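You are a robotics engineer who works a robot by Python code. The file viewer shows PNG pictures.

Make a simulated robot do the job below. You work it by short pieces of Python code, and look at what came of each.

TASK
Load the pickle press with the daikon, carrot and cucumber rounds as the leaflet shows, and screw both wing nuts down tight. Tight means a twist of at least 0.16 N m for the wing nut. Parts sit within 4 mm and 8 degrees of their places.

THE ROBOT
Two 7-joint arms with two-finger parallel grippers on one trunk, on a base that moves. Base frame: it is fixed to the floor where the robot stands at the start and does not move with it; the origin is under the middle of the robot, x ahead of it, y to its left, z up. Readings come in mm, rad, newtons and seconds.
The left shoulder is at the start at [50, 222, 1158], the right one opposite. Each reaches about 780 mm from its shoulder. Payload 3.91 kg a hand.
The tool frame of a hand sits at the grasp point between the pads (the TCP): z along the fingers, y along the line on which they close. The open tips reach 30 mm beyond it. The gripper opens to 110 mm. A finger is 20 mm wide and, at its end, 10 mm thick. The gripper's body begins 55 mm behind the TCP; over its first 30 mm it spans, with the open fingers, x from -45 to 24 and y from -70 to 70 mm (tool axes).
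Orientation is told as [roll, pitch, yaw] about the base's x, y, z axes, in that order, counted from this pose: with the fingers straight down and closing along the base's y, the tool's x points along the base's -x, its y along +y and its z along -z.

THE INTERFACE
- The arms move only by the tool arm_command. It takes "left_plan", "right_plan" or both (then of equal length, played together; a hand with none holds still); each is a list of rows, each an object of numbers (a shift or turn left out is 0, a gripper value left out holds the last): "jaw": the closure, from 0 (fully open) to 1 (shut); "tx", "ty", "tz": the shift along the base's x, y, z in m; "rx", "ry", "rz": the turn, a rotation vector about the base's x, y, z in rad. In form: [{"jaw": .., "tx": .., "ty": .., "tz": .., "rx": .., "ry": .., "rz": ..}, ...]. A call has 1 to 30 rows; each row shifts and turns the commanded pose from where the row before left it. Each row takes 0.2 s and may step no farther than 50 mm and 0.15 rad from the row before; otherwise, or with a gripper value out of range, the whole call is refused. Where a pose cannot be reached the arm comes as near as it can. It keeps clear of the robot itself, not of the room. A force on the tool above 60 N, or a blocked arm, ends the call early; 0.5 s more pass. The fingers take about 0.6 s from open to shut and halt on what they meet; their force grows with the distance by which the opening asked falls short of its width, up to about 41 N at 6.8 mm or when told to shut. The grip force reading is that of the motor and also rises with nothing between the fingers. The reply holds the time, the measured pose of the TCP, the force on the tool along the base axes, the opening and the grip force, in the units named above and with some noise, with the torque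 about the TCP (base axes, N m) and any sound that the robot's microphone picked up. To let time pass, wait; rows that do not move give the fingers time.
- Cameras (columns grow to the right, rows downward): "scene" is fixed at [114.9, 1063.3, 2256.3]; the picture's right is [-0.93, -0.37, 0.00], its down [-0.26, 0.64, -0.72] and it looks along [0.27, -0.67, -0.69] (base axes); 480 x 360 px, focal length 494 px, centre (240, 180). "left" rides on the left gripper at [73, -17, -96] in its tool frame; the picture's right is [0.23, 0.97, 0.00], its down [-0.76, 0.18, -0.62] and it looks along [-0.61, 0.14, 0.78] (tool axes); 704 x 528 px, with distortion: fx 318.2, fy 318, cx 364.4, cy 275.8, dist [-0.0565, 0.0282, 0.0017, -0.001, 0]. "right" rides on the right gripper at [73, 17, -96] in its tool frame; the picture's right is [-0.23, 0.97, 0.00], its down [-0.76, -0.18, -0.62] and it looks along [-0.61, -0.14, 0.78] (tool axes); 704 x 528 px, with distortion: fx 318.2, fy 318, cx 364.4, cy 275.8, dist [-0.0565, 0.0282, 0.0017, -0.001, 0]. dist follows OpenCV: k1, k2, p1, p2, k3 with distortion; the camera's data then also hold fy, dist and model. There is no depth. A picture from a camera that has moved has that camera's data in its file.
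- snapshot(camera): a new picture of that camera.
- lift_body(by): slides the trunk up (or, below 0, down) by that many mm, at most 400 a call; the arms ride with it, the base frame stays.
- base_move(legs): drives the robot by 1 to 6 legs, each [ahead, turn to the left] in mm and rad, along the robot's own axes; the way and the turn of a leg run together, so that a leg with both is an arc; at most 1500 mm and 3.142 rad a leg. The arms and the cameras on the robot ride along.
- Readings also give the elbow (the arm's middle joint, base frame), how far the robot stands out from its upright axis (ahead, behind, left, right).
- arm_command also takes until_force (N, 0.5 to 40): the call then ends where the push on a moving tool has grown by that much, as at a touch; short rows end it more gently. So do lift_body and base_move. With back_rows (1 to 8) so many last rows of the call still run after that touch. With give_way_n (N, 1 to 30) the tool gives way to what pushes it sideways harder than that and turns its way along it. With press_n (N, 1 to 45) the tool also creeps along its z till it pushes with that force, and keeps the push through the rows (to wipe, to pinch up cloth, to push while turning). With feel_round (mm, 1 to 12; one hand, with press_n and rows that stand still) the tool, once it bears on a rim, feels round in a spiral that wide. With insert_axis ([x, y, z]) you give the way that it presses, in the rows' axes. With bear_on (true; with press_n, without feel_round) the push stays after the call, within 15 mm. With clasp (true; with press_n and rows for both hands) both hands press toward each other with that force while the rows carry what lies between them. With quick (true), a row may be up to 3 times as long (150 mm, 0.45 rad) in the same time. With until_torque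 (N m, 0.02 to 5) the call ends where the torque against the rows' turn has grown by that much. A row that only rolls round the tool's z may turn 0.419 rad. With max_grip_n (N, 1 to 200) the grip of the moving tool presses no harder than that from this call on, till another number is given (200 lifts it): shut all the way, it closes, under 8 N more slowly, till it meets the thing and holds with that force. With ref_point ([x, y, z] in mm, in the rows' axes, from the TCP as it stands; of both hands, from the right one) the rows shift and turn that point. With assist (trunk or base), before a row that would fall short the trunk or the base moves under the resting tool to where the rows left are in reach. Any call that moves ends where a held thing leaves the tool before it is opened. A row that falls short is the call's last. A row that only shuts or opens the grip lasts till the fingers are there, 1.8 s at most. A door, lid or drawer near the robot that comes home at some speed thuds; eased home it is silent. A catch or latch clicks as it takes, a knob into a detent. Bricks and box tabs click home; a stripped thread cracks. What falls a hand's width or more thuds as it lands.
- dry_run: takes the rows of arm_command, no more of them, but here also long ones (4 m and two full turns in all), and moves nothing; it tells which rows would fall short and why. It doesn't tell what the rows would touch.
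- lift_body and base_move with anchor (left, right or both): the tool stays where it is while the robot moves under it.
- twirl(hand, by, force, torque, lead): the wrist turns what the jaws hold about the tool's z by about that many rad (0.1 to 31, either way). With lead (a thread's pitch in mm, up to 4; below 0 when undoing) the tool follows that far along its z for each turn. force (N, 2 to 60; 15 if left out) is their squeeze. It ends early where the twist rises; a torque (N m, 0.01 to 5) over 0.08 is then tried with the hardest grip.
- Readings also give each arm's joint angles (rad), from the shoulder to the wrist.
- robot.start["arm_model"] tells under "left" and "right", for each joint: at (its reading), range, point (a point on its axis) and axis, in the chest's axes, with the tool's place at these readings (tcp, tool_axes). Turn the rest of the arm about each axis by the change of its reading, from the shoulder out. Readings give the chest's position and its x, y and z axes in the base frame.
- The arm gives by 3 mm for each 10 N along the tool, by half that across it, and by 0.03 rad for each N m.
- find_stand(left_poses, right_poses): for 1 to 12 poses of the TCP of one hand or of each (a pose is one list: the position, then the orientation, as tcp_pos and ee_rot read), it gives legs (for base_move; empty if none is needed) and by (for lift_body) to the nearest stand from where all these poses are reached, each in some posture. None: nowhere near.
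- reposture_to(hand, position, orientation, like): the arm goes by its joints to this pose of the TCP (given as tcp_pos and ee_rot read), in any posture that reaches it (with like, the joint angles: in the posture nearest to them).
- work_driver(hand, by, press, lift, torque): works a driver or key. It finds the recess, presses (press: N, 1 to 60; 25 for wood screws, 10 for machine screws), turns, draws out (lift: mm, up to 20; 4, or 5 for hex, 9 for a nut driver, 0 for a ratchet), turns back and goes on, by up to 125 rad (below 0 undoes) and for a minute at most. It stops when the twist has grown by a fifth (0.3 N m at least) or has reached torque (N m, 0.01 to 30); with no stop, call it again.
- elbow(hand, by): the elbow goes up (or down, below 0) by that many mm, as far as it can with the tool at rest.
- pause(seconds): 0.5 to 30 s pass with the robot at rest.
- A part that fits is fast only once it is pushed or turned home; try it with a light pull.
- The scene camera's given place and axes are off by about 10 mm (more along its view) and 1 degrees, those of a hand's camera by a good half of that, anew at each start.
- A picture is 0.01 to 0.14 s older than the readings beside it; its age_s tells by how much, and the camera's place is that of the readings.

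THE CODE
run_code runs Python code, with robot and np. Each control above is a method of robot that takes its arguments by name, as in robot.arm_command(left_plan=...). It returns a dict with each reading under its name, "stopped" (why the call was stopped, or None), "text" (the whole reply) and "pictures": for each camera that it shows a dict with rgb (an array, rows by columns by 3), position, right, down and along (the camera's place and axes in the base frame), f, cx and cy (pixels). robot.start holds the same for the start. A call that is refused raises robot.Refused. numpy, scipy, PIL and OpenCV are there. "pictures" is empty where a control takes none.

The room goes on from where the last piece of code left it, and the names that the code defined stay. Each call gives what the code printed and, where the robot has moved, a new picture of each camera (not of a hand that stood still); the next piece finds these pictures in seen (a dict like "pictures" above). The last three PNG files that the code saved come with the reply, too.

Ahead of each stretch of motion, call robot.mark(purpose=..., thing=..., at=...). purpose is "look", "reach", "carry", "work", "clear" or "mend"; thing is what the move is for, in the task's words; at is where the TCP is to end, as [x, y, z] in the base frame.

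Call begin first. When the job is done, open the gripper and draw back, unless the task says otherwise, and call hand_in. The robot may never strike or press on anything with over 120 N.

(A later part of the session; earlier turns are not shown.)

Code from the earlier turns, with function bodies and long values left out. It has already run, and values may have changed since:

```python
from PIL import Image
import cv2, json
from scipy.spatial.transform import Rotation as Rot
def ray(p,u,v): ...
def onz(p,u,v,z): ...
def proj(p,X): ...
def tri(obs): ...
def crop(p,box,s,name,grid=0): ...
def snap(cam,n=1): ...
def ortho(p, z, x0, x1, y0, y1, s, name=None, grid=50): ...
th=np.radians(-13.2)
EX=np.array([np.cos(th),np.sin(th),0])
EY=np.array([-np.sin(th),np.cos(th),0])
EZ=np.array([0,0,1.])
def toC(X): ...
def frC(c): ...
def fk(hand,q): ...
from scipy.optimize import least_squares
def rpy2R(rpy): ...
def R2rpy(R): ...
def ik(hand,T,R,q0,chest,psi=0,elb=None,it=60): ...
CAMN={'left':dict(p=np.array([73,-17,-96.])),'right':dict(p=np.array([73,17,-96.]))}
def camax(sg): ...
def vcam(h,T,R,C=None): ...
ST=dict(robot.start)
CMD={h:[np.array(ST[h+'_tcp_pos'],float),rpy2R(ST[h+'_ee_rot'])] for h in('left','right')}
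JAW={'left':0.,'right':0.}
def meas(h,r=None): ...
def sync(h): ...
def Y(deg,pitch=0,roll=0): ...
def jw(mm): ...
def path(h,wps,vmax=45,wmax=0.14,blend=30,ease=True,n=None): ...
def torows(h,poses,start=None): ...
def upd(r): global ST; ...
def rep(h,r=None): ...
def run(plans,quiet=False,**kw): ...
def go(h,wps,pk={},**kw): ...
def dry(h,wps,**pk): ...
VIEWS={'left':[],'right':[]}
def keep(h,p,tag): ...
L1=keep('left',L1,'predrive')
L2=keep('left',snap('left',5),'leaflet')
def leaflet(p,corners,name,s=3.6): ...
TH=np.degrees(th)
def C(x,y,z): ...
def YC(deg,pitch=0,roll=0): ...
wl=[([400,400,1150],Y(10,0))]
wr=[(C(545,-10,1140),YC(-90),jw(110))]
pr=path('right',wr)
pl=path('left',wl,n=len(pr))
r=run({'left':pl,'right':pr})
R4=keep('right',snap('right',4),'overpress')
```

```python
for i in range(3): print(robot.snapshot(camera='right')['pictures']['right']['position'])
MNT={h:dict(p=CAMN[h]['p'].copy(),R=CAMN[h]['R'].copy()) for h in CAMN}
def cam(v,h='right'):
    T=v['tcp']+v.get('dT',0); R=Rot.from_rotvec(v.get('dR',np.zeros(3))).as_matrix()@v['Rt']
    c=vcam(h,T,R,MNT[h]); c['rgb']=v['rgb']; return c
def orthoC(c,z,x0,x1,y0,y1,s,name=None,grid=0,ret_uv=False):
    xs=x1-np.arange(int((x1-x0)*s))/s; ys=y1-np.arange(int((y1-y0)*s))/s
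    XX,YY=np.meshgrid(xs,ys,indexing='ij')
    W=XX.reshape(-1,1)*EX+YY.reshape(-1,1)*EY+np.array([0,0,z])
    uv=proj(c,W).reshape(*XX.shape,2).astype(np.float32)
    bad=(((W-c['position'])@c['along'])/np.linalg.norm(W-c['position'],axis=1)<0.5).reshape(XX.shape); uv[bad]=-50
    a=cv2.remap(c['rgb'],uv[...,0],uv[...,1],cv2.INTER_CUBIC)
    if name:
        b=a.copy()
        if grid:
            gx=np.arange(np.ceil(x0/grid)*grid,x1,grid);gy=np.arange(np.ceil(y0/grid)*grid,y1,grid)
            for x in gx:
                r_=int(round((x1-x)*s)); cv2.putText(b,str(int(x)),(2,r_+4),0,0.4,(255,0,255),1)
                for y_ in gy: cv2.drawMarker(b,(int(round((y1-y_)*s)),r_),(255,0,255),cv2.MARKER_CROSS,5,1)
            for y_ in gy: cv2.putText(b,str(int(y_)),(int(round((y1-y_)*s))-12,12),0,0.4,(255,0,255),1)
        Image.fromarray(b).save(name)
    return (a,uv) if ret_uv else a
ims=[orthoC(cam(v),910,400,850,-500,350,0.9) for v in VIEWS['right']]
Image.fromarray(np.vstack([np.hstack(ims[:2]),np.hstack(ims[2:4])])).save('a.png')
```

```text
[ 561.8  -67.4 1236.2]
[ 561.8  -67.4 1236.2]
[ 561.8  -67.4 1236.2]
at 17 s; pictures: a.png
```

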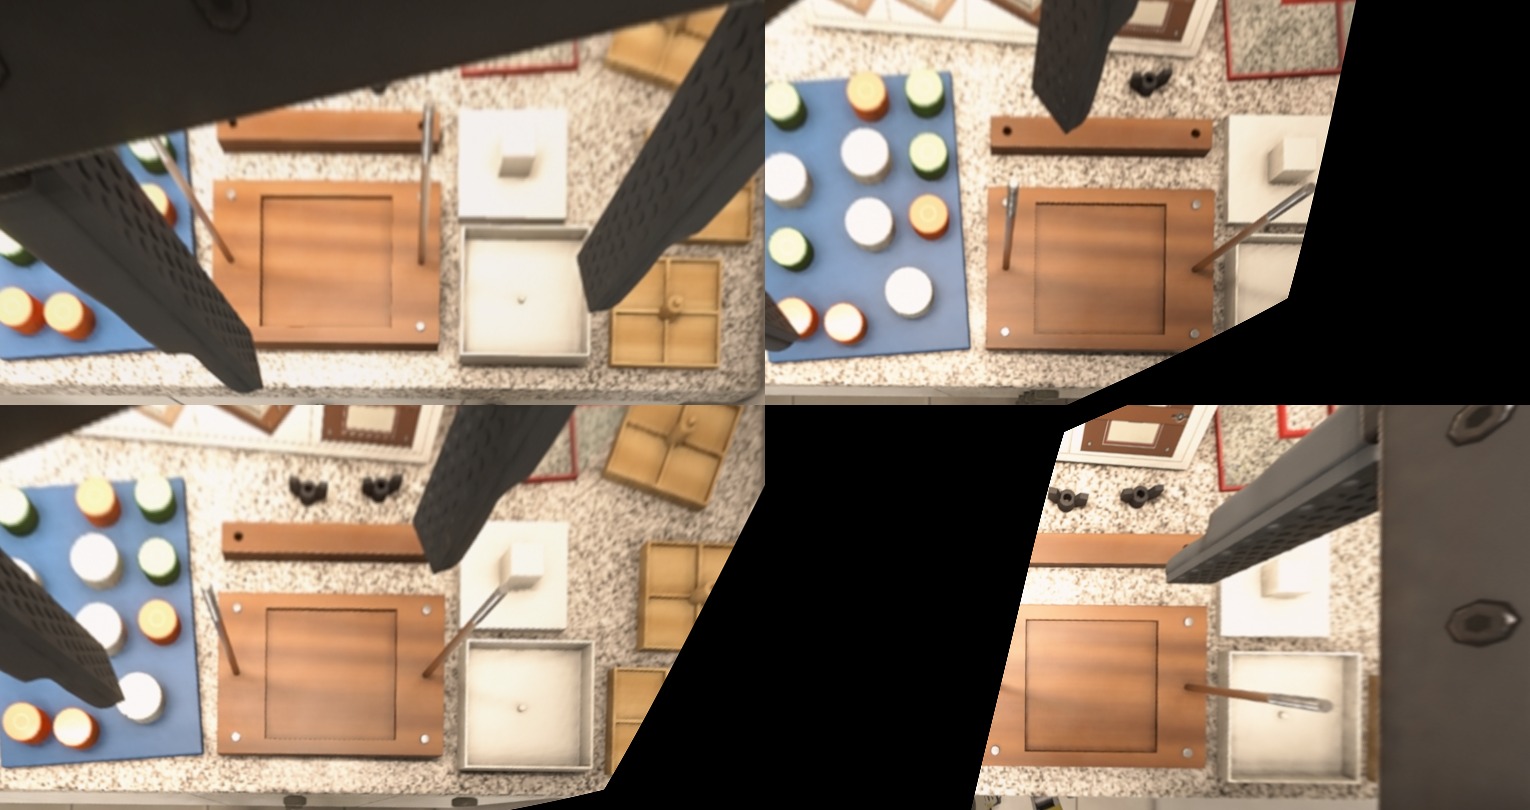

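```python
from scipy import ndimage as ndi
ZC=910.
def granite(v,h='right',s=1.0,box=(405,900,-495,350)):
    a,uv=orthoC(cam(v,h),ZC,*box,s,ret_uv=True)
    g=cv2.cvtColor(a,cv2.COLOR_RGB2GRAY).astype(np.float32)
    hp=cv2.GaussianBlur(g,(0,0),1.0*s)-cv2.GaussianBlur(g,(0,0),4*s)
    fine=g-cv2.GaussianBlur(g,(0,0),3*s)
    en=ndi.median_filter(np.abs(fine),size=int(9*s))
    sat=cv2.GaussianBlur(cv2.cvtColor(a,cv2.COLOR_RGB2HSV)[...,1].astype(np.float32),(0,0),2)
    ok=(en>2.2)&(sat<75)&(cv2.GaussianBlur(g,(0,0),2)>85)&(uv[...,0]>3)&(uv[...,0]<700)&(uv[...,1]>3)&(uv[...,1]<520)
    return hp,ok,uv
def match(va,vb,h='right',hw=9,sr=16,thr=0.72,step=9):
    (ha,oa,ua),(hb,ob,ub)=granite(va,h),granite(vb,h)
    fa=ndi.uniform_filter(oa.astype(float),2*hw+1)>0.93; fb=ndi.uniform_filter(ob.astype(float),2*hw+1)>0.85
    out=[]
    for r_ in range(hw,ha.shape[0]-hw,3):
        for c_ in range(hw,ha.shape[1]-hw,3):
            if not fa[r_,c_]: continue
            r0=max(0,r_-hw-sr);c0=max(0,c_-hw-sr)
            W=hb[r0:r_+hw+sr+1,c0:c_+hw+sr+1]
            m=cv2.matchTemplate(W,ha[r_-hw:r_+hw+1,c_-hw:c_+hw+1],cv2.TM_CCOEFF_NORMED)
            i,j=np.unravel_index(m.argmax(),m.shape)
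            if m[i,j]<thr or i in(0,m.shape[0]-1) or j in(0,m.shape[1]-1) or not fb[r0+i+hw,c0+j+hw]: continue
            di=0.5*(m[i-1,j]-m[i+1,j])/(m[i-1,j]-2*m[i,j]+m[i+1,j]);dj=0.5*(m[i,j-1]-m[i,j+1])/(m[i,j-1]-2*m[i,j]+m[i,j+1])
            rb,cb=r0+i+hw+di,c0+j+hw+dj
            out.append((*ua[r_,c_],*[ndi.map_coordinates(ub[...,k],[[rb],[cb]],order=1)[0] for k in(0,1)],rb-r_,cb-c_))
            fa[max(0,r_-step+1):r_+step,max(0,c_-step+1):c_+step]=False
    return np.array(out).reshape(-1,6)
MT={}
V=VIEWS['right']
for i in range(len(V)):
    for j in range(i+1,len(V)):
        m=match(V[i],V[j]); MT[i,j]=m; print(i,j,len(m),np.median(m[:,4:],0).round(1) if len(m) else '',m[:,4:].std(0).round(1) if len(m) else '')
```

```text
0 1 153 [2.4 1.6] [3.2 2.7]
0 2 327 [ 3.7 -1.2] [3.6 3.7]
0 3 143 [ 8.3 -7.6] [6.7 5.4]
1 2 473 [ 0.8 -1.6] [2.  2.4]
1 3 210 [ 6.1 -9.1] [3.  3.3]
2 3 306 [ 5.2 -6.3] [4.5 5.4]
at 17 s; pictures: none, as the robot has not moved
```

```python
Kc=np.array([[318.2,0,364.4],[0,318.0,275.8],[0,0,1]]);Dc=np.array([-0.0565,0.0282,0.0017,-0.001,0])
def und(uv): 
    n=cv2.undistortPointsIter(np.array(uv,float).reshape(-1,1,2),Kc,Dc,None,None,(3,30,1e-9)).reshape(-1,2); return np.c_[n,np.ones(len(n))]
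def BA(h='right',sp=0.6,sr=0.0012,extra=None,verbose=True,zprior=None):
    global ZC
    V=VIEWS[h];n=len(V); keys=[k for k in MT if len(MT[k])>=6]
    U={k:(und(MT[k][:,:2]),und(MT[k][:,2:4])) for k in keys}
    def unpack(x):
        p=CAMN[h]['p']+x[:3];Rm=Rot.from_rotvec(x[3:6]).as_matrix()@CAMN[h]['R'];cs=[]
        for i,v in enumerate(V):
            d=x[7+6*i:13+6*i];R=Rot.from_rotvec(d[3:]).as_matrix()@v['Rt'];cs.append((v['tcp']+d[:3]+R@p,R@Rm))
        return p,Rm,cs
    def parts(x):
        p,Rm,cs=unpack(x);res={}
        for k in keys:
            (oa,Ra),(ob,Rb)=cs[k[0]],cs[k[1]];da=U[k][0]@Ra.T;db=U[k][1]@Rb.T
            Xa=oa+da*((x[6]-oa[2])/da[:,2:]);Xb=ob+db*((x[6]-ob[2])/db[:,2:])
            sc=np.hypot(np.linalg.norm(Xa-oa,axis=1),np.linalg.norm(Xb-ob,axis=1))/318
            res[k]=(Xa-Xb)[:,:2]/sc[:,None]
        return res,p,Rm
    def f(x):
        res,p,Rm=parts(x);o=[]
        for k in keys:
            e=res[k]/0.3;w=min(1,np.sqrt(60/len(e))); s2=(e**2).sum(1,keepdims=True)+1e-12
            o.append((w*e*np.sqrt(2*np.log1p(s2/2)/s2)).ravel())
        o.append(x[:3]/5);o.append(x[3:6]/0.01)
        for i,v in enumerate(V): k=v.get('loose',1);o.append(x[7+6*i:10+6*i]/sp/k);o.append(x[10+6*i:13+6*i]/sr/k)
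        if zprior: o.append([(x[6]-zprior[0])/zprior[1]])
        if extra: o.append(extra(p,Rm))
        return np.concatenate(o)
    x0=np.zeros(7+6*n);x0[6]=ZC;x0[:3]=MNT[h]['p']-CAMN[h]['p'];x0[3:6]=Rot.from_matrix(MNT[h]['R']@CAMN[h]['R'].T).as_rotvec()
    for i,v in enumerate(V): x0[7+6*i:10+6*i]=v.get('dT',0);x0[10+6*i:13+6*i]=v.get('dR',0)
    s=least_squares(f,x0,x_scale=np.r_[1,1,1,.003,.003,.003,1,np.tile([1,1,1,.003,.003,.003],n)]);x=s.x
    res,p,Rm=parts(x);MNT[h]=dict(p=p,R=Rm);ZC=x[6]
    cov=np.linalg.inv(s.jac.T@s.jac);sd=np.sqrt(np.diag(cov))
    for i,v in enumerate(V): v['dT']=x[7+6*i:10+6*i].copy();v['dR']=x[10+6*i:13+6*i].copy()
    print('mount dp',x[:3].round(2),'+-',sd[:3].round(2),'dr deg',np.degrees(x[3:6]).round(2),'+-',np.degrees(sd[3:6]).round(2),'ZC',ZC.round(2),'+-',sd[6].round(2))
    if verbose:
        print({k:round(float(np.median(np.linalg.norm(res[k],axis=1))),2) for k in keys})
        for v in V: print('  ',v['tag'],v['dT'].round(2),np.degrees(v['dR']).round(2))
BA()
```

```text
mount dp [-4.3   3.78 -0.04] +- [0.56 0.56 5.  ] dr deg [-0.01  0.35 -0.43] +- [0.05 0.05 0.17] ZC 912.04 +- 5.13
{(0, 1): 0.2, (0, 2): 0.16, (0, 3): 0.22, (1, 2): 0.12, (1, 3): 0.12, (2, 3): 0.21}
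   start [-0.05 -0.03 -0.89] [ 0.02 -0.04 -0.01]
   afterdrive [ 0.32  0.38 -0.39] [0.02 0.03 0.01]
   afterdrive2 [-0.34 -0.28  0.55] [-0.07 -0.    0.04]
   overpress [ 0.08 -0.07  0.72] [ 0.01 -0.02 -0.04]
at 17 s; pictures: none, as the robot has not moved
```

```python
def toolcam(h='right'): return vcam(h,np.zeros(3),np.eye(3),MNT[h])
def overlay(c,segs,box,s,name,pts=None,ret=False):
    a=np.array(Image.fromarray(c['rgb']).crop(box).resize((int((box[2]-box[0])*s),int((box[3]-box[1])*s)),Image.BICUBIC))
    for S,col in segs:
        S=np.array(S,float); D=np.vstack([np.linspace(S[i],S[i+1],12) for i in range(len(S)-1)]) if len(S)>1 else S
        uv=((proj(c,D)-box[:2]+.5)*s-.5)
        if len(S)>1: cv2.polylines(a,[(uv*16).round().astype(np.int32)],False,col,1,cv2.LINE_AA,4)
        else: cv2.drawMarker(a,tuple(uv[0].round().astype(int)),col,cv2.MARKER_CROSS,9,1)
    if name: Image.fromarray(a).save(name)
    return a if ret else None
c=toolcam();c['rgb']=R4['rgb']
fing=lambda w,s_:[[10,s_*w/2,-20],[10,s_*w/2,30],[-10,s_*w/2,30],[-10,s_*w/2,-20]]
a=overlay(c,[(fing(110,-1),(0,255,0))],(170,220,280,330),7,None,ret=True)
b=overlay(c,[(fing(110,1),(0,255,0))],(460,165,570,275),7,None,ret=True)
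Image.fromarray(np.hstack([a,b])).save('a.png')
ims=[orthoC(cam(v),928,420,700,-330,130,1.7) for v in VIEWS['right']]
Image.fromarray(np.vstack([np.hstack(ims[:2]),np.hstack(ims[2:4])])).save('b.png')
```

```text
at 17 s; pictures: a.png, b.png
```

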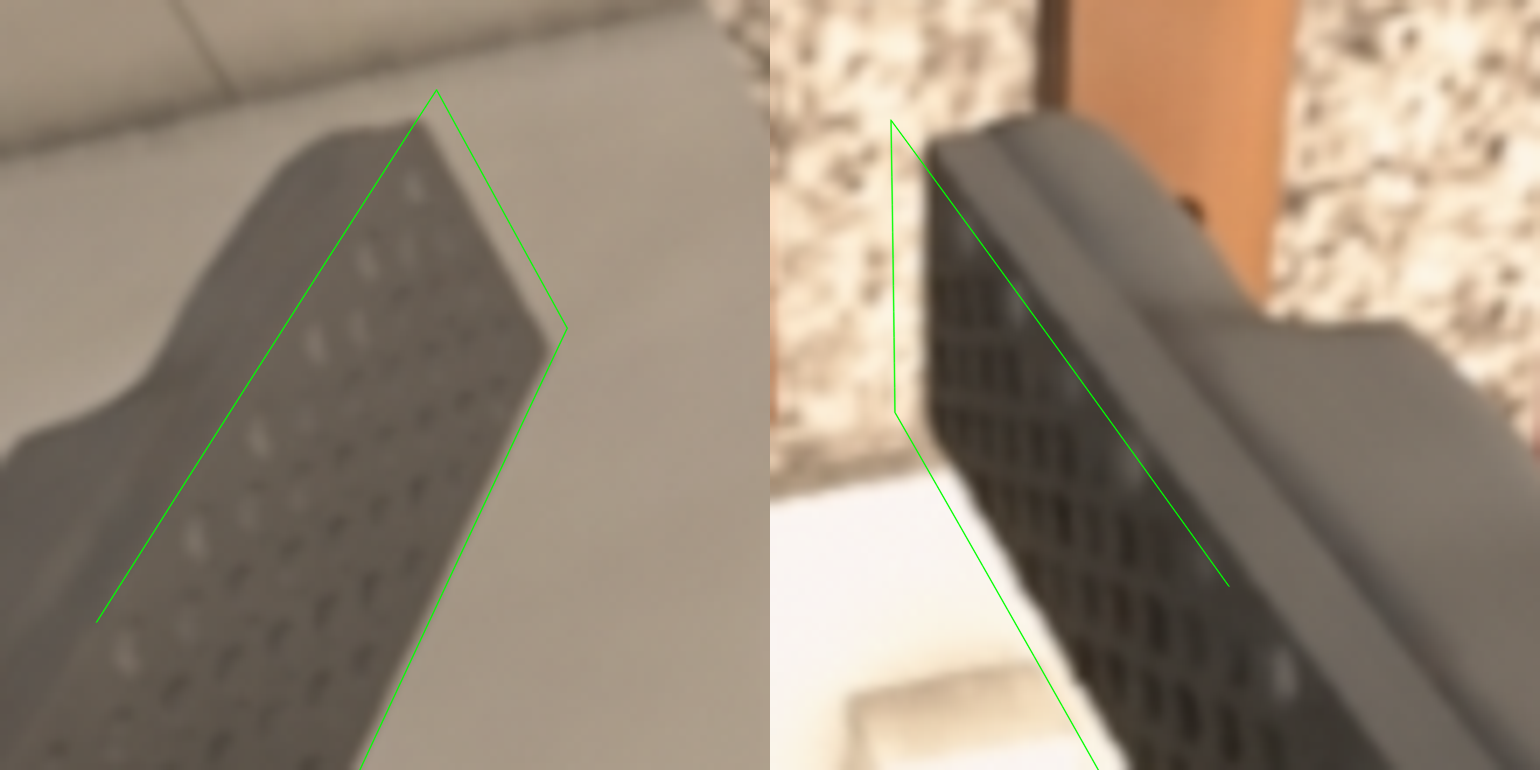

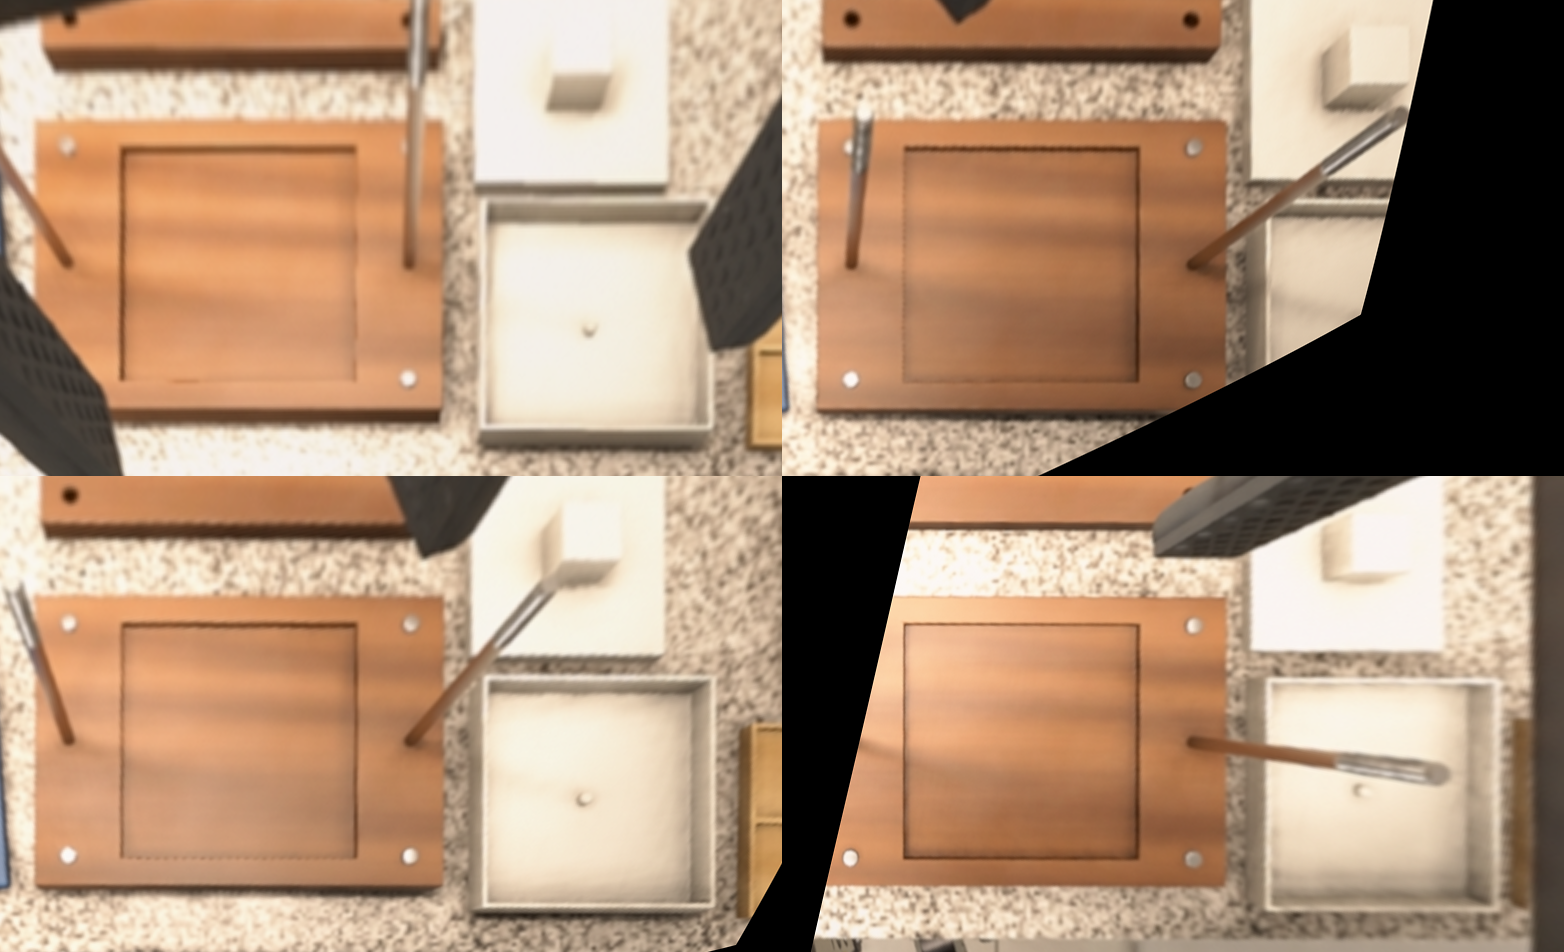

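```python
c=toolcam()
obs=[((229.6,236.3),(10,-55)),((248.3,269.6),(-10,-55)),((482.1,185.0),(10,55)),((482.4,226.6),(-10,55))]
s=least_squares(lambda x:np.concatenate([proj(c,[a*x[1]+x[2],b+x[3],x[0]])[0]-uv for uv,(a,b) in obs]),[30,1,0,0]);print(s.x.round(2),s.fun.round(1))
robot.mark(purpose="reach",thing="tray",at=C(579,-223,950).tolist())
r=go('right',[(C(579,-223,1125),YC(-90),jw(40)),(C(579,-223,1030),None,jw(14))],pk=dict(blend=35))
R5=keep('right',snap('right',4),'overtray')
```

```text
[25.32  0.97  0.75  0.82] [ 0.1  0.3  0.1  0.5  0.  -0.2 -0.2 -0.5]
right: t=18.3 tcp=[515.1, -311.7, 1129.3] cmd=[512.8, -349.3, 1030.0] rot=[-0.3, 0.0, -103.2] F=[0.4, 0.2, 0.0] T=[0.0, -0.04, -0.02] w=50.2 gf=0.1 q=[2.84, 1.49, -2.33, 1.91, -1.31, 2.02, -0.74] elbC=[386.0, -363.0, 1192.0] stop=None
   ['right hand out of reach, approached as far as the arm can: row 5 (row 5: joint 1, 6 at its end (1 is at the shoulder); short by 4.0 mm and 0.0 rad)', "right joints allow a turn about the tool's z of: [3.665, -2.269]", 'stops so far: 2']
at 18 s; pictures: scene, right
```

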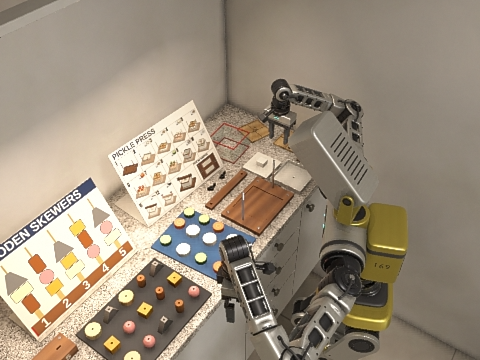

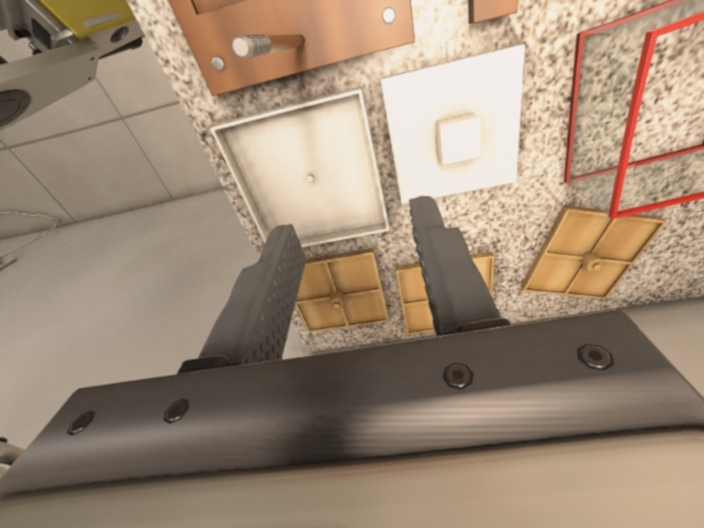

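```python
sync('right'); JAW['right']=jw(50.2)
def run(plans,quiet=False,check=True,**kw):
    N=max(len(v) for v in plans.values())
    plans={h:v+[v[-1]]*(N-len(v)) for h,v in plans.items()}
    for i in range(0,N,30):
        rows={h+'_plan':torows(h,v[i:i+30]) for h,v in plans.items()}
        if check:
            t=robot.dry_run(**rows)['text']
            if 'every row is in reach' not in t: raise RuntimeError('DRY: '+t)
        r=robot.arm_command(**rows,**kw); upd(r)
        bad=bool(r['stopped']) or 'out of reach' in r['text']
        for h,v in plans.items():
            last=v[i:i+30][-1]; CMD[h]=[last[0].copy(),last[1].copy()]; JAW[h]=last[2]
            if bad: sync(h)
        if bad: break
    if not quiet or bad:
        for h in plans: rep(h)
    r['bad']=bad
    return r
def rep(h,r=None):
    r=r or ST
    print(f"{h}: t={r['time_s']} tcpC={toC(r[h+'_tcp_pos']).round(1).tolist()} cmdC={toC(CMD[h][0]).round(1).tolist()} rotC={(np.degrees(r[h+'_ee_rot'])-[0,0,TH]).round(1).tolist()} FC={toC(r[h+'_force']).round(1).tolist()} TC={toC(r[h+'_ft_torque']).round(2).tolist()} w={r[h+'_grip_width']} gf={r[h+'_finger_force']} q={np.round(r[h+'_joint angles'],2).tolist()} elbC={toC(r[h+'_elbow']).round().tolist()} chestz={r['chest position'][2]} stop={r['stopped']}")
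    ex=[l for l in r['text'].split('\n') if not l.startswith(('left_','right_','time_s','trunk','robot x','stands','chest','left joints','right joints','stops so'))]
    if ex: print('  ',ex)
def fingx(p,Rm):
    c=vcam('right',np.zeros(3),np.eye(3),dict(p=p,R=Rm))
    return np.concatenate([(proj(c,[a*0.97,b,29])[0]-uv)/1.0 for uv,(a,b) in obs])
def addview(i=None):
    V=VIEWS['right'];j=len(V)-1
    for i in range(j):
        m=match(V[i],V[j],sr=6); 
        if len(m)>=6: MT[i,j]=m
    print({k:len(v) for k,v in MT.items() if k[1]==j})
addview(); BA(extra=fingx)
c5=cam(R5)
crop(c5,(190,0,540,260),4.2,'a.png',10)
crop(c5,(280,190,680,345),3.8,'b.png',10)
```

```text
{(0, 4): 244, (1, 4): 77, (2, 4): 258, (3, 4): 153}
mount dp [-4.76  3.11  3.21] +- [0.29 0.27 0.47] dr deg [-0.04  0.37 -0.37] +- [0.04 0.04 0.11] ZC 910.01 +- 0.86
{(0, 1): 0.18, (0, 2): 0.16, (0, 3): 0.24, (1, 2): 0.12, (1, 3): 0.11, (2, 3): 0.2, (0, 4): 0.15, (1, 4): 0.07, (2, 4): 0.07, (3, 4): 0.2}
   start [-0.12  0.31 -1.03] [ 0.04 -0.07 -0.01]
   afterdrive [ 0.03  0.04 -0.25] [ 0.01  0.04 -0.01]
   afterdrive2 [-0.66 -0.29  0.57] [-0.08 -0.    0.02]
   overpress [ 0.33 -0.46  0.92] [ 0.    0.04 -0.07]
   overtray [ 0.42  0.39 -0.22] [ 0.03 -0.08  0.07]
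at 18 s; pictures: a.png, b.png
```

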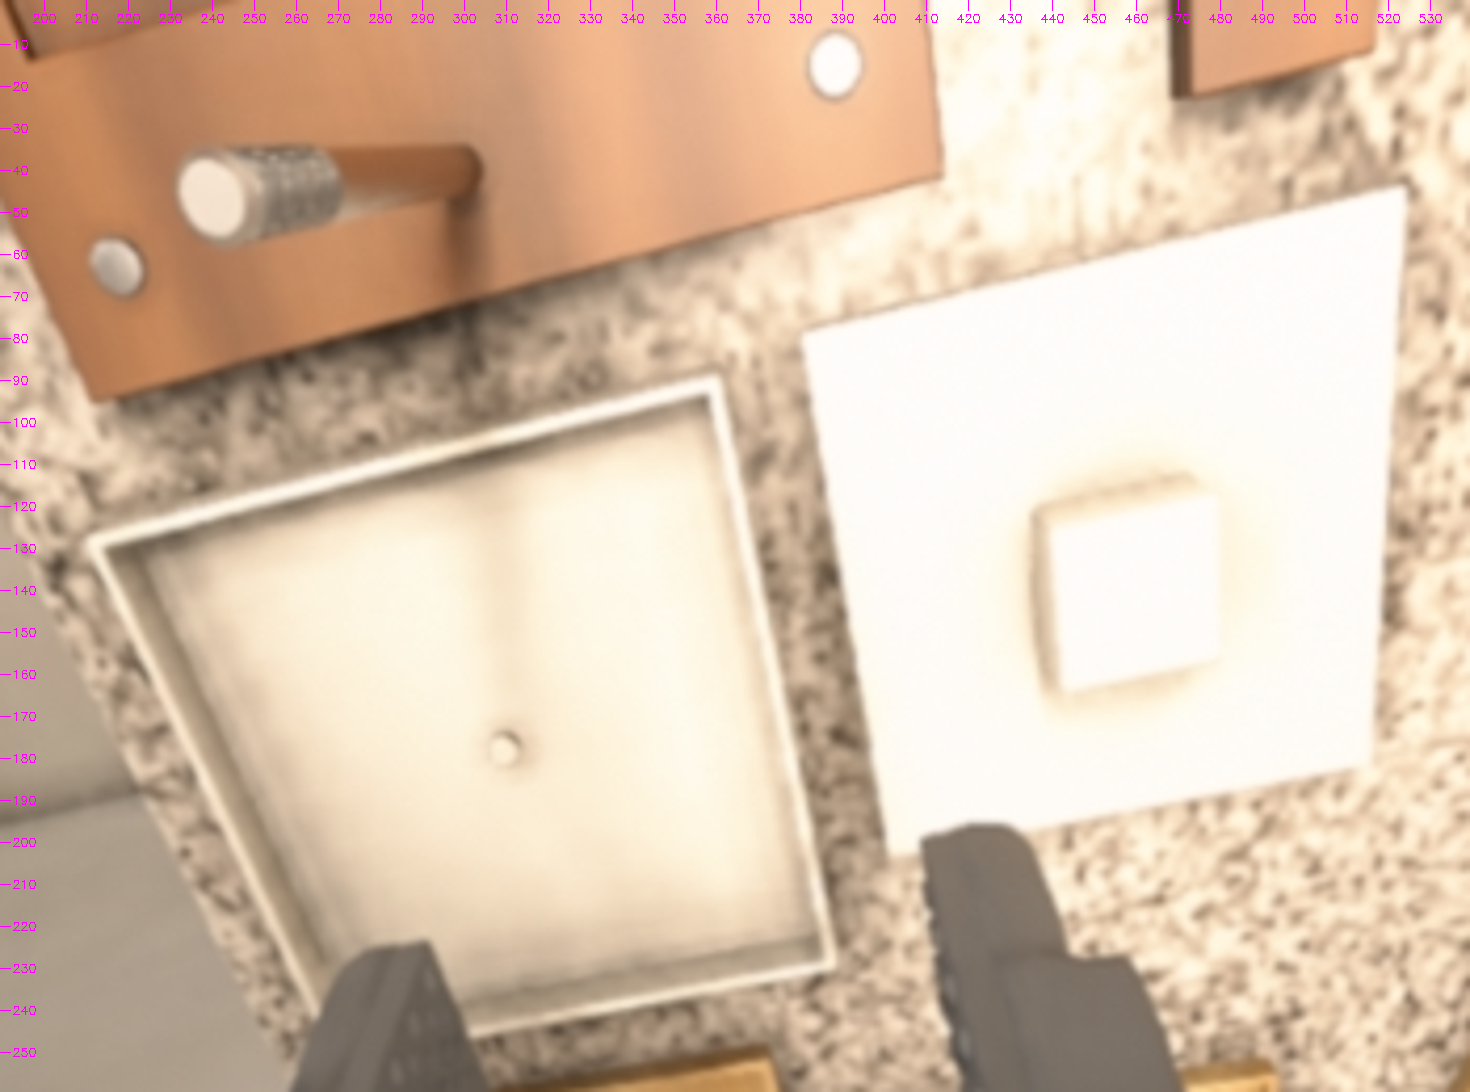

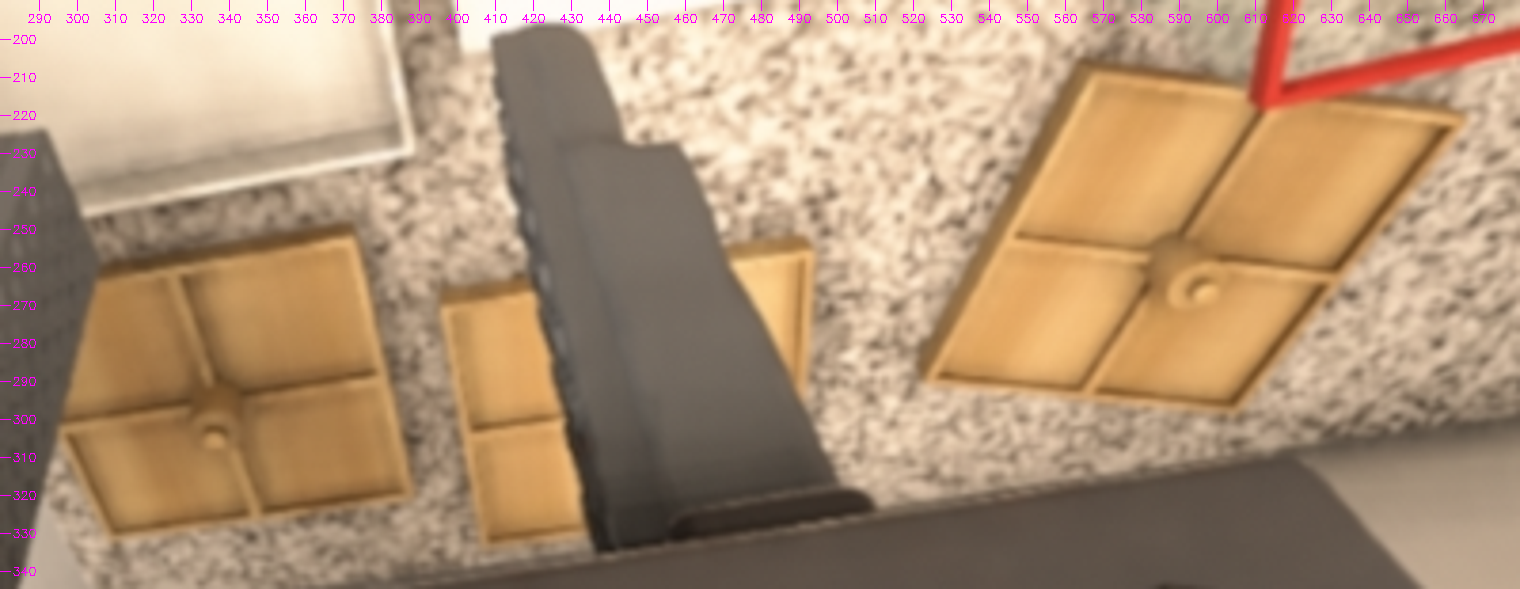

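```python
from scipy.optimize import minimize
def gray(v):
    if '_g' not in v: v['_g']=cv2.GaussianBlur(v['rgb'].astype(np.float32),(0,0),0.5)
    return v['_g']
def samp(img,uv):
    if img.ndim==2: return ndi.map_coordinates(img,[uv[:,1],uv[:,0]],order=1,mode='nearest')
    return np.stack([samp(img[...,k],uv) for k in range(3)],1)
def CW(P): P=np.atleast_2d(P); return P[:,:1]*EX+P[:,1:2]*EY+P[:,2:]*EZ
def sq(cx,cy,ang,hx,hy,z):
    a=np.radians(ang);R=np.array([[np.cos(a),-np.sin(a)],[np.sin(a),np.cos(a)]])
    c=np.array([[hx,hy],[hx,-hy],[-hx,-hy],[-hx,hy],[hx,hy]])@R.T+[cx,cy]
    return np.c_[c,np.full(5,z)]
def circ(cx,cy,r,z,n=24): t=np.linspace(0,2*np.pi,n+1); return np.c_[cx+r*np.cos(t),cy+r*np.sin(t),np.full(n+1,z)]
def profile(v,A,B,w=5,ch=None,f0=0.1,f1=0.9,n=40):
    """mean colour profile across segment A-B (C frame), in the plane of constant z; + is to the left of A->B"""
    A=np.array(A,float);B=np.array(B,float);d=(B-A)/np.linalg.norm(B-A);nn=np.array([-d[1],d[0],0]);ts=np.arange(-w,w+.01,0.1)
    P=A+np.linspace(f0,f1,n)[:,None,None]*(B-A)+ts[None,:,None]*nn
    uv=proj(cam(v),CW(P.reshape(-1,3)));ok=(uv[:,0]>1)&(uv[:,0]<702)&(uv[:,1]>1)&(uv[:,1]<526)
    col=samp(gray(v),uv).reshape(n,len(ts),3);ok=ok.reshape(n,-1).all(1)
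    if ok.sum()<4: return ts,None
    return ts,np.median(col[ok],0)
import matplotlib
```

```text
Traceback (most recent call last):
  File "code25", line 23, in <module>
    import matplotlib
ModuleNotFoundError: No module named 'matplotlib'
at 18 s; pictures: none, as the robot has not moved
```

```python
V=VIEWS['right']
def multi(idx,z,box,s,name,segs=[],cols=2,grid=0):
    ims=[]
    for i in idx:
        v=VIEWS['right'][i] if isinstance(i,int) else i
        a=orthoC(cam(v),z,*box,s).copy()
        for S,col in segs:
            S=np.array(S);uv=np.c_[(box[3]-S[:,1])*s,(box[1]-S[:,0])*s]
            cv2.polylines(a,[(uv*16).round().astype(np.int32)],False,col,1,cv2.LINE_AA,4)
        cv2.putText(a,v['tag'],(5,15),0,0.5,(255,0,255),1); ims.append(a)
    while len(ims)%cols: ims.append(ims[0]*0)
    Image.fromarray(np.vstack([np.hstack(ims[i:i+cols]) for i in range(0,len(ims),cols)])).save(name)
multi([0,2,3,4],928,(435,595,-305,-145),4.5,'a.png')
```

```text
at 18 s; pictures: a.png
```

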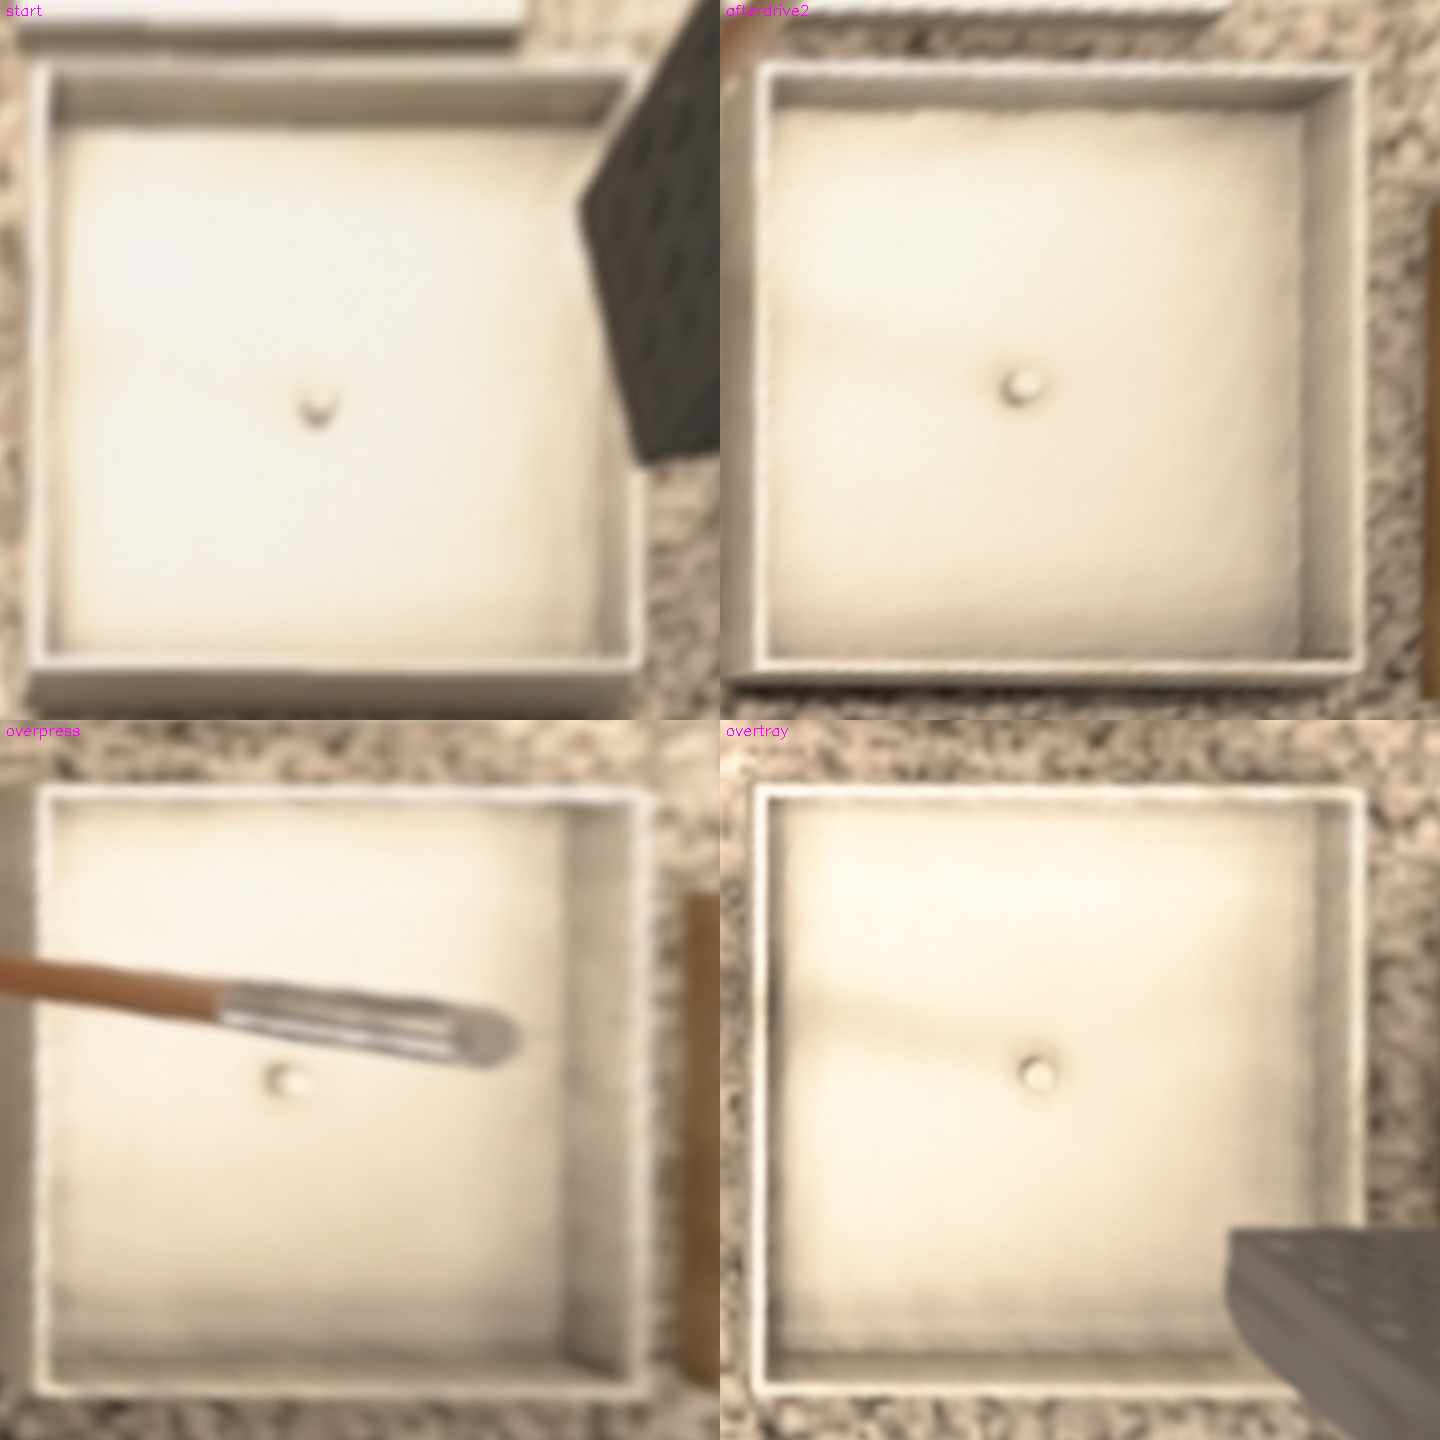

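```python
def dense(S,step=3,trim=0.06):
    P=[];T=[]
    for A,B in zip(S[:-1],S[1:]):
        L=np.linalg.norm(B-A);n=max(1,int(round(L/step)))
        f=np.linspace(trim,1-trim,n) if n>1 else np.array([0.5])
        P.append(A+f[:,None]*(B-A));T.append(np.tile((B-A)/L,(n,1)))
    return np.vstack(P),np.vstack(T)
def response(v,P,T,kind,d=0.8,c=None):
    c=c or cam(v);uv=proj(c,CW(P));t=proj(c,CW(P+T))-uv;t/=np.linalg.norm(t,axis=1,keepdims=True);n=np.c_[-t[:,1],t[:,0]]
    ok=(uv[:,0]>3)&(uv[:,0]<700)&(uv[:,1]>3)&(uv[:,1]<524);g=gray(v)
    if kind=='ridge':
        r=(2*samp(g,uv)-samp(g,uv+n*2*d)-samp(g,uv-n*2*d)).mean(1);r=np.maximum(r,-5)
    elif kind=='valley':
        r=-(2*samp(g,uv)-samp(g,uv+n*2*d)-samp(g,uv-n*2*d)).mean(1);r=np.maximum(r,-5)
    elif kind=='edge': r=np.linalg.norm(samp(g,uv+n*d)-samp(g,uv-n*d),axis=1)
    else:
        w=np.array(kind,float); r=(samp(g,uv+n*d)-samp(g,uv-n*d))@w;r=np.maximum(r,-5)
    return 60*np.tanh(r/60)*ok
def fit(model,x0,views,kind,steps,d=0.8,N=None):
    x0=np.array(x0,float);steps=np.array(steps,float);free=steps>0;cs=[cam(v) for v in views]
    P0=[len(dense(S)[0]) for S in model(x0)]
    def full(z): x=x0.copy();x[free]+=z*steps[free];return x
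    def f(z):
        tot=0
        for S in model(full(z)):
            n=N or 30
            if len(S)>8: P=(S[:-1]+S[1:])/2;T=S[1:]-S[:-1];T/=np.linalg.norm(T,axis=1,keepdims=True)
            else:
                ff=np.linspace(.06,.94,n)[:,None];P=np.vstack([A+ff*(B-A) for A,B in zip(S[:-1],S[1:])]);T=np.vstack([np.tile((B-A)/np.linalg.norm(B-A),(n,1)) for A,B in zip(S[:-1],S[1:])])
            for v,c in zip(views,cs): tot+=response(v,P,T,kind,d,c).mean()
        return -tot/len(views)
    k=free.sum();z=np.zeros(k)
    for sc in (1,0.5): z=minimize(f,z,method='Nelder-Mead',options=dict(initial_simplex=np.vstack([z,z+sc*np.eye(k)]),xatol=0.02,fatol=0.005,maxfev=1500)).x
    return full(z),round(-f(z),1)
msq=lambda x:[sq(x[0],x[1],x[2],x[3],x[3],x[4])]
print('tray',fit(msq,[512.5,-220.5,0,66,929],[V[0],V[2],V[3],V[4]],'ridge',[1,1,.5,1,1.5]))
print('tray R5 only',fit(msq,[512.5,-220.5,0,66,930],[V[4]],'ridge',[1,1,.5,1,0]))
multi([0,1,2,3],927,(450,640,-140,115),3.0,'a.png')
```

```text
tray (array([ 5.12962969e+02, -2.19581007e+02, -2.51372276e-01,  6.62079769e+01,
        9.29460823e+02]), np.float32(41.0))
tray R5 only (array([ 5.13271289e+02, -2.19493187e+02, -3.56687711e-01,  6.61114552e+01,
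        9.30000000e+02]), np.float32(42.0))
at 18 s; pictures: a.png
```

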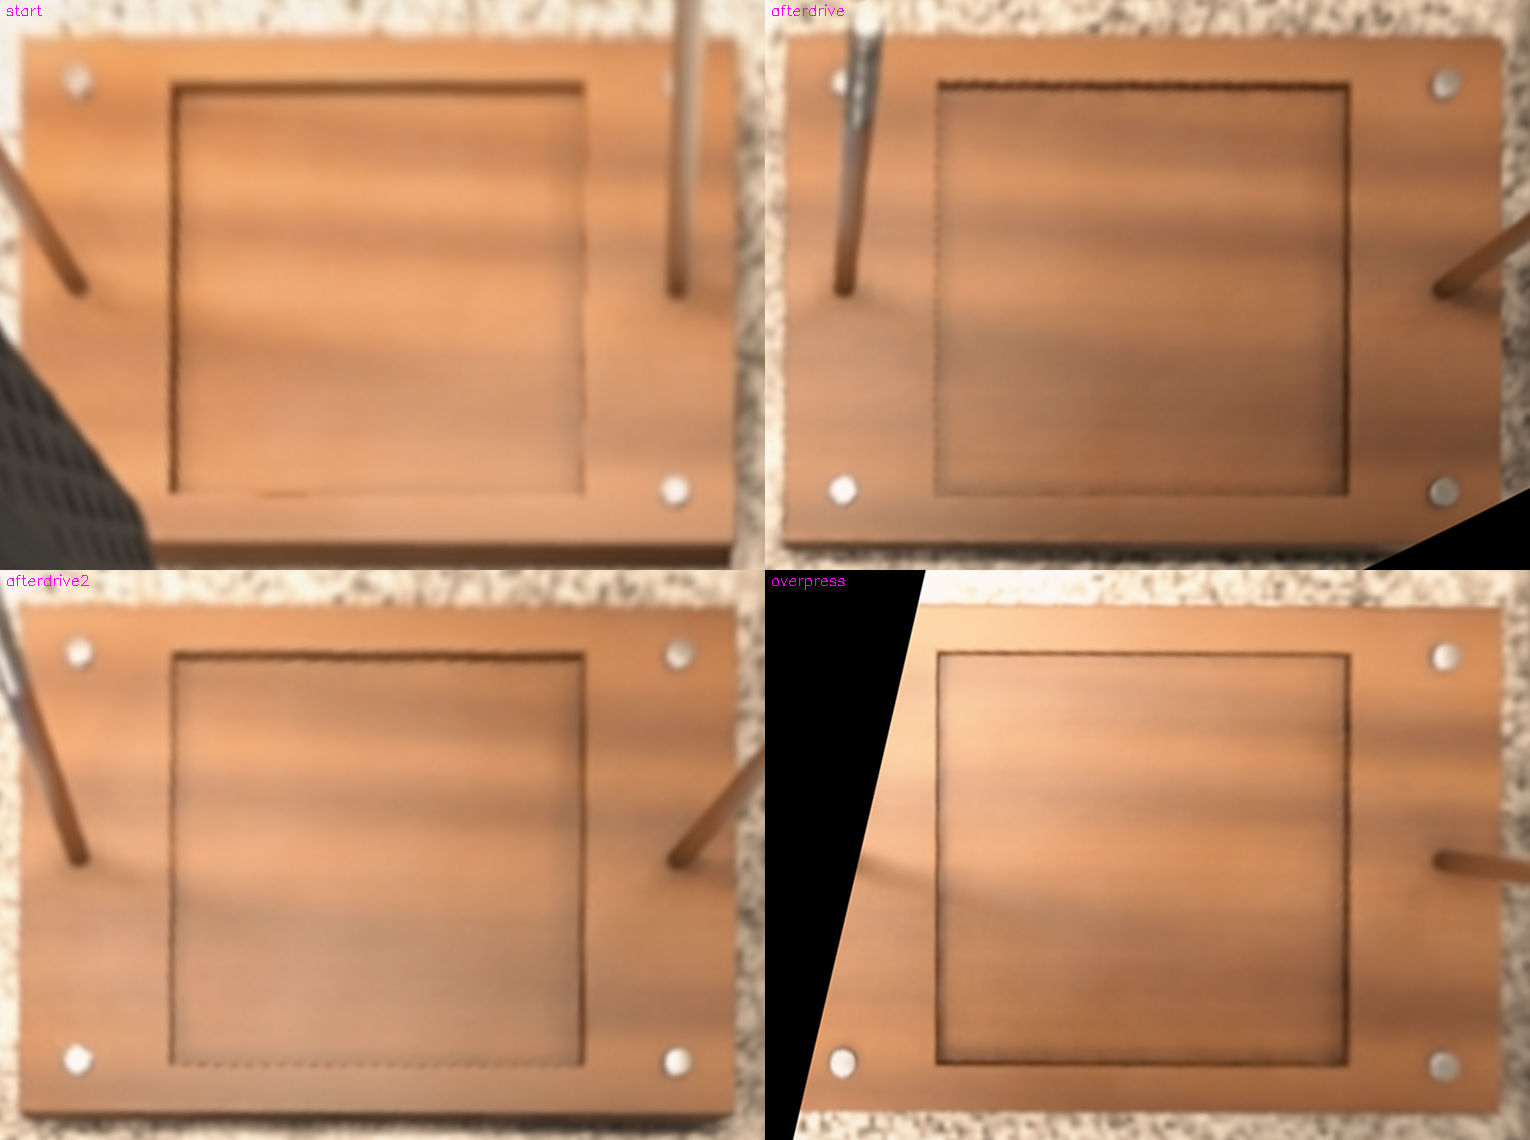

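```python
np.set_printoptions(precision=2,suppress=True,linewidth=170)
mc=lambda x:[circ(x[0],x[1],x[2],x[3])]
SC=[]
for x0,vs in [([476.5,89,4.5,927.5],[1,2,3]),([475.5,-111,4.5,927.5],[0,1,2,3,4]),([612.3,88.7,4.5,927.5],[0,2]),([611.7,-111.3,4.5,927.5],[1,2,3,4])]:
    x,s_=fit(mc,x0,[V[i] for i in vs],(0,0,1),[1,1,.5,1 if len(vs)>3 else 0]); 
    x2,s2=fit(mc,x0,[V[i] for i in vs],(0,0,-1),[1,1,.5,1 if len(vs)>3 else 0]); 
    if s2>s_: x,s_=x2,s2
    print(x,s_);SC.append(x)
SC=np.array(SC);print(SC.mean(0))
print('recess',fit(msq,[544.2,-11.2,-0.2,68.5,926],[V[3]],'valley',[1,1,.3,.5,0],d=0.6))
X,e=tri([(cam(V[4]),240.2,46.6),(cam(V[3]),388.7,317.5)]);print('rodR top',toC(X),e)
CH=np.array(ST['chest position']);PSI=0.163
qn=ST['right_joint angles']
def zmax(xc,yc,yaw,dz):
    best=None
    for z in range(1000,1260,10):
        okk=False
        for ez in (0,50,100,150,-50):
            q,e,E=ik('right',C(xc,yc,z),YC(yaw),[2.3,1.1,-1.9,1.9,-1.1,1.7,-0.3],CH+[0,0,dz],PSI,CH[2]+dz+ez,it=25)
            if e<2e-3: okk=True;break
        if not okk: break
        best=z
    return best
for dz in (0,60):
    print(dz,[(p,zmax(*p,dz)) for p in [(579,-220,-90),(544,-111,-90),(513,-388,-90),(544,-11,-90)]])
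```

```text
[476.3   89.24   4.22 927.5 ] 47.4
[ 475.63 -109.86    4.37  929.13] 38.5
[612.33  88.71   3.91 927.5 ] 40.2
[ 611.17 -110.82    4.03  928.08] 38.8
[543.86 -10.68   4.13 928.05]
recess (array([543.83, -10.76,  -0.18,  68.44, 926.  ]), np.float32(35.3))
rodR top [ 543.49 -110.42 1068.23] [0.2, 0.2]
0 [((579, -220, -90), 1090), ((544, -111, -90), 1190), ((513, -388, -90), 1030), ((544, -11, -90), 1250)]
60 [((579, -220, -90), 1150), ((544, -111, -90), 1250), ((513, -388, -90), 1090), ((544, -11, -90), 1250)]
at 18 s; pictures: none, as the robot has not moved
```

```python
PC=np.array([543.8,-10.7]);PA=-0.25
robot.mark(purpose="reach",thing="tray",at=C(579.3,-219.8,948).tolist())
r=upd(robot.lift_body(by=55,anchor='right')); sync('right'); sync('left'); rep('right')
r=go('right',[(C(579.3,-219.8,1070),YC(-90.3),jw(20)),(C(579.3,-219.8,985),None,jw(12))],pk=dict(blend=35))
R6=keep('right',snap('right',4),'neartray')
```

```text
right: t=21.9 tcpC=[572.4, -185.6, 1129.5] cmdC=[572.4, -185.6, 1129.5] rotC=[-0.2, 0.0, -90.0] FC=[0.3, 0.1, -0.2] TC=[-0.01, -0.03, 0.01] w=50.2 gf=0.0 q=[2.93, 1.61, -2.52, 2.0, -1.42, 1.96, -0.74] elbC=[382.0, -369.0, 1210.0] chestz=1210.6 stop=None
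right: t=23.9 tcpC=[578.2, -217.7, 983.2] cmdC=[579.3, -219.8, 985.0] rotC=[-0.2, -0.2, -90.2] FC=[0.3, -0.1, 0.0] TC=[0.01, 0.01, 0.02] w=12.1 gf=0.0 q=[2.23, 1.76, -2.29, 1.99, -1.7, 1.56, -0.89] elbC=[342.0, -382.0, 1182.0] chestz=1215.1 stop=None
at 24 s; pictures: scene, right, left
```

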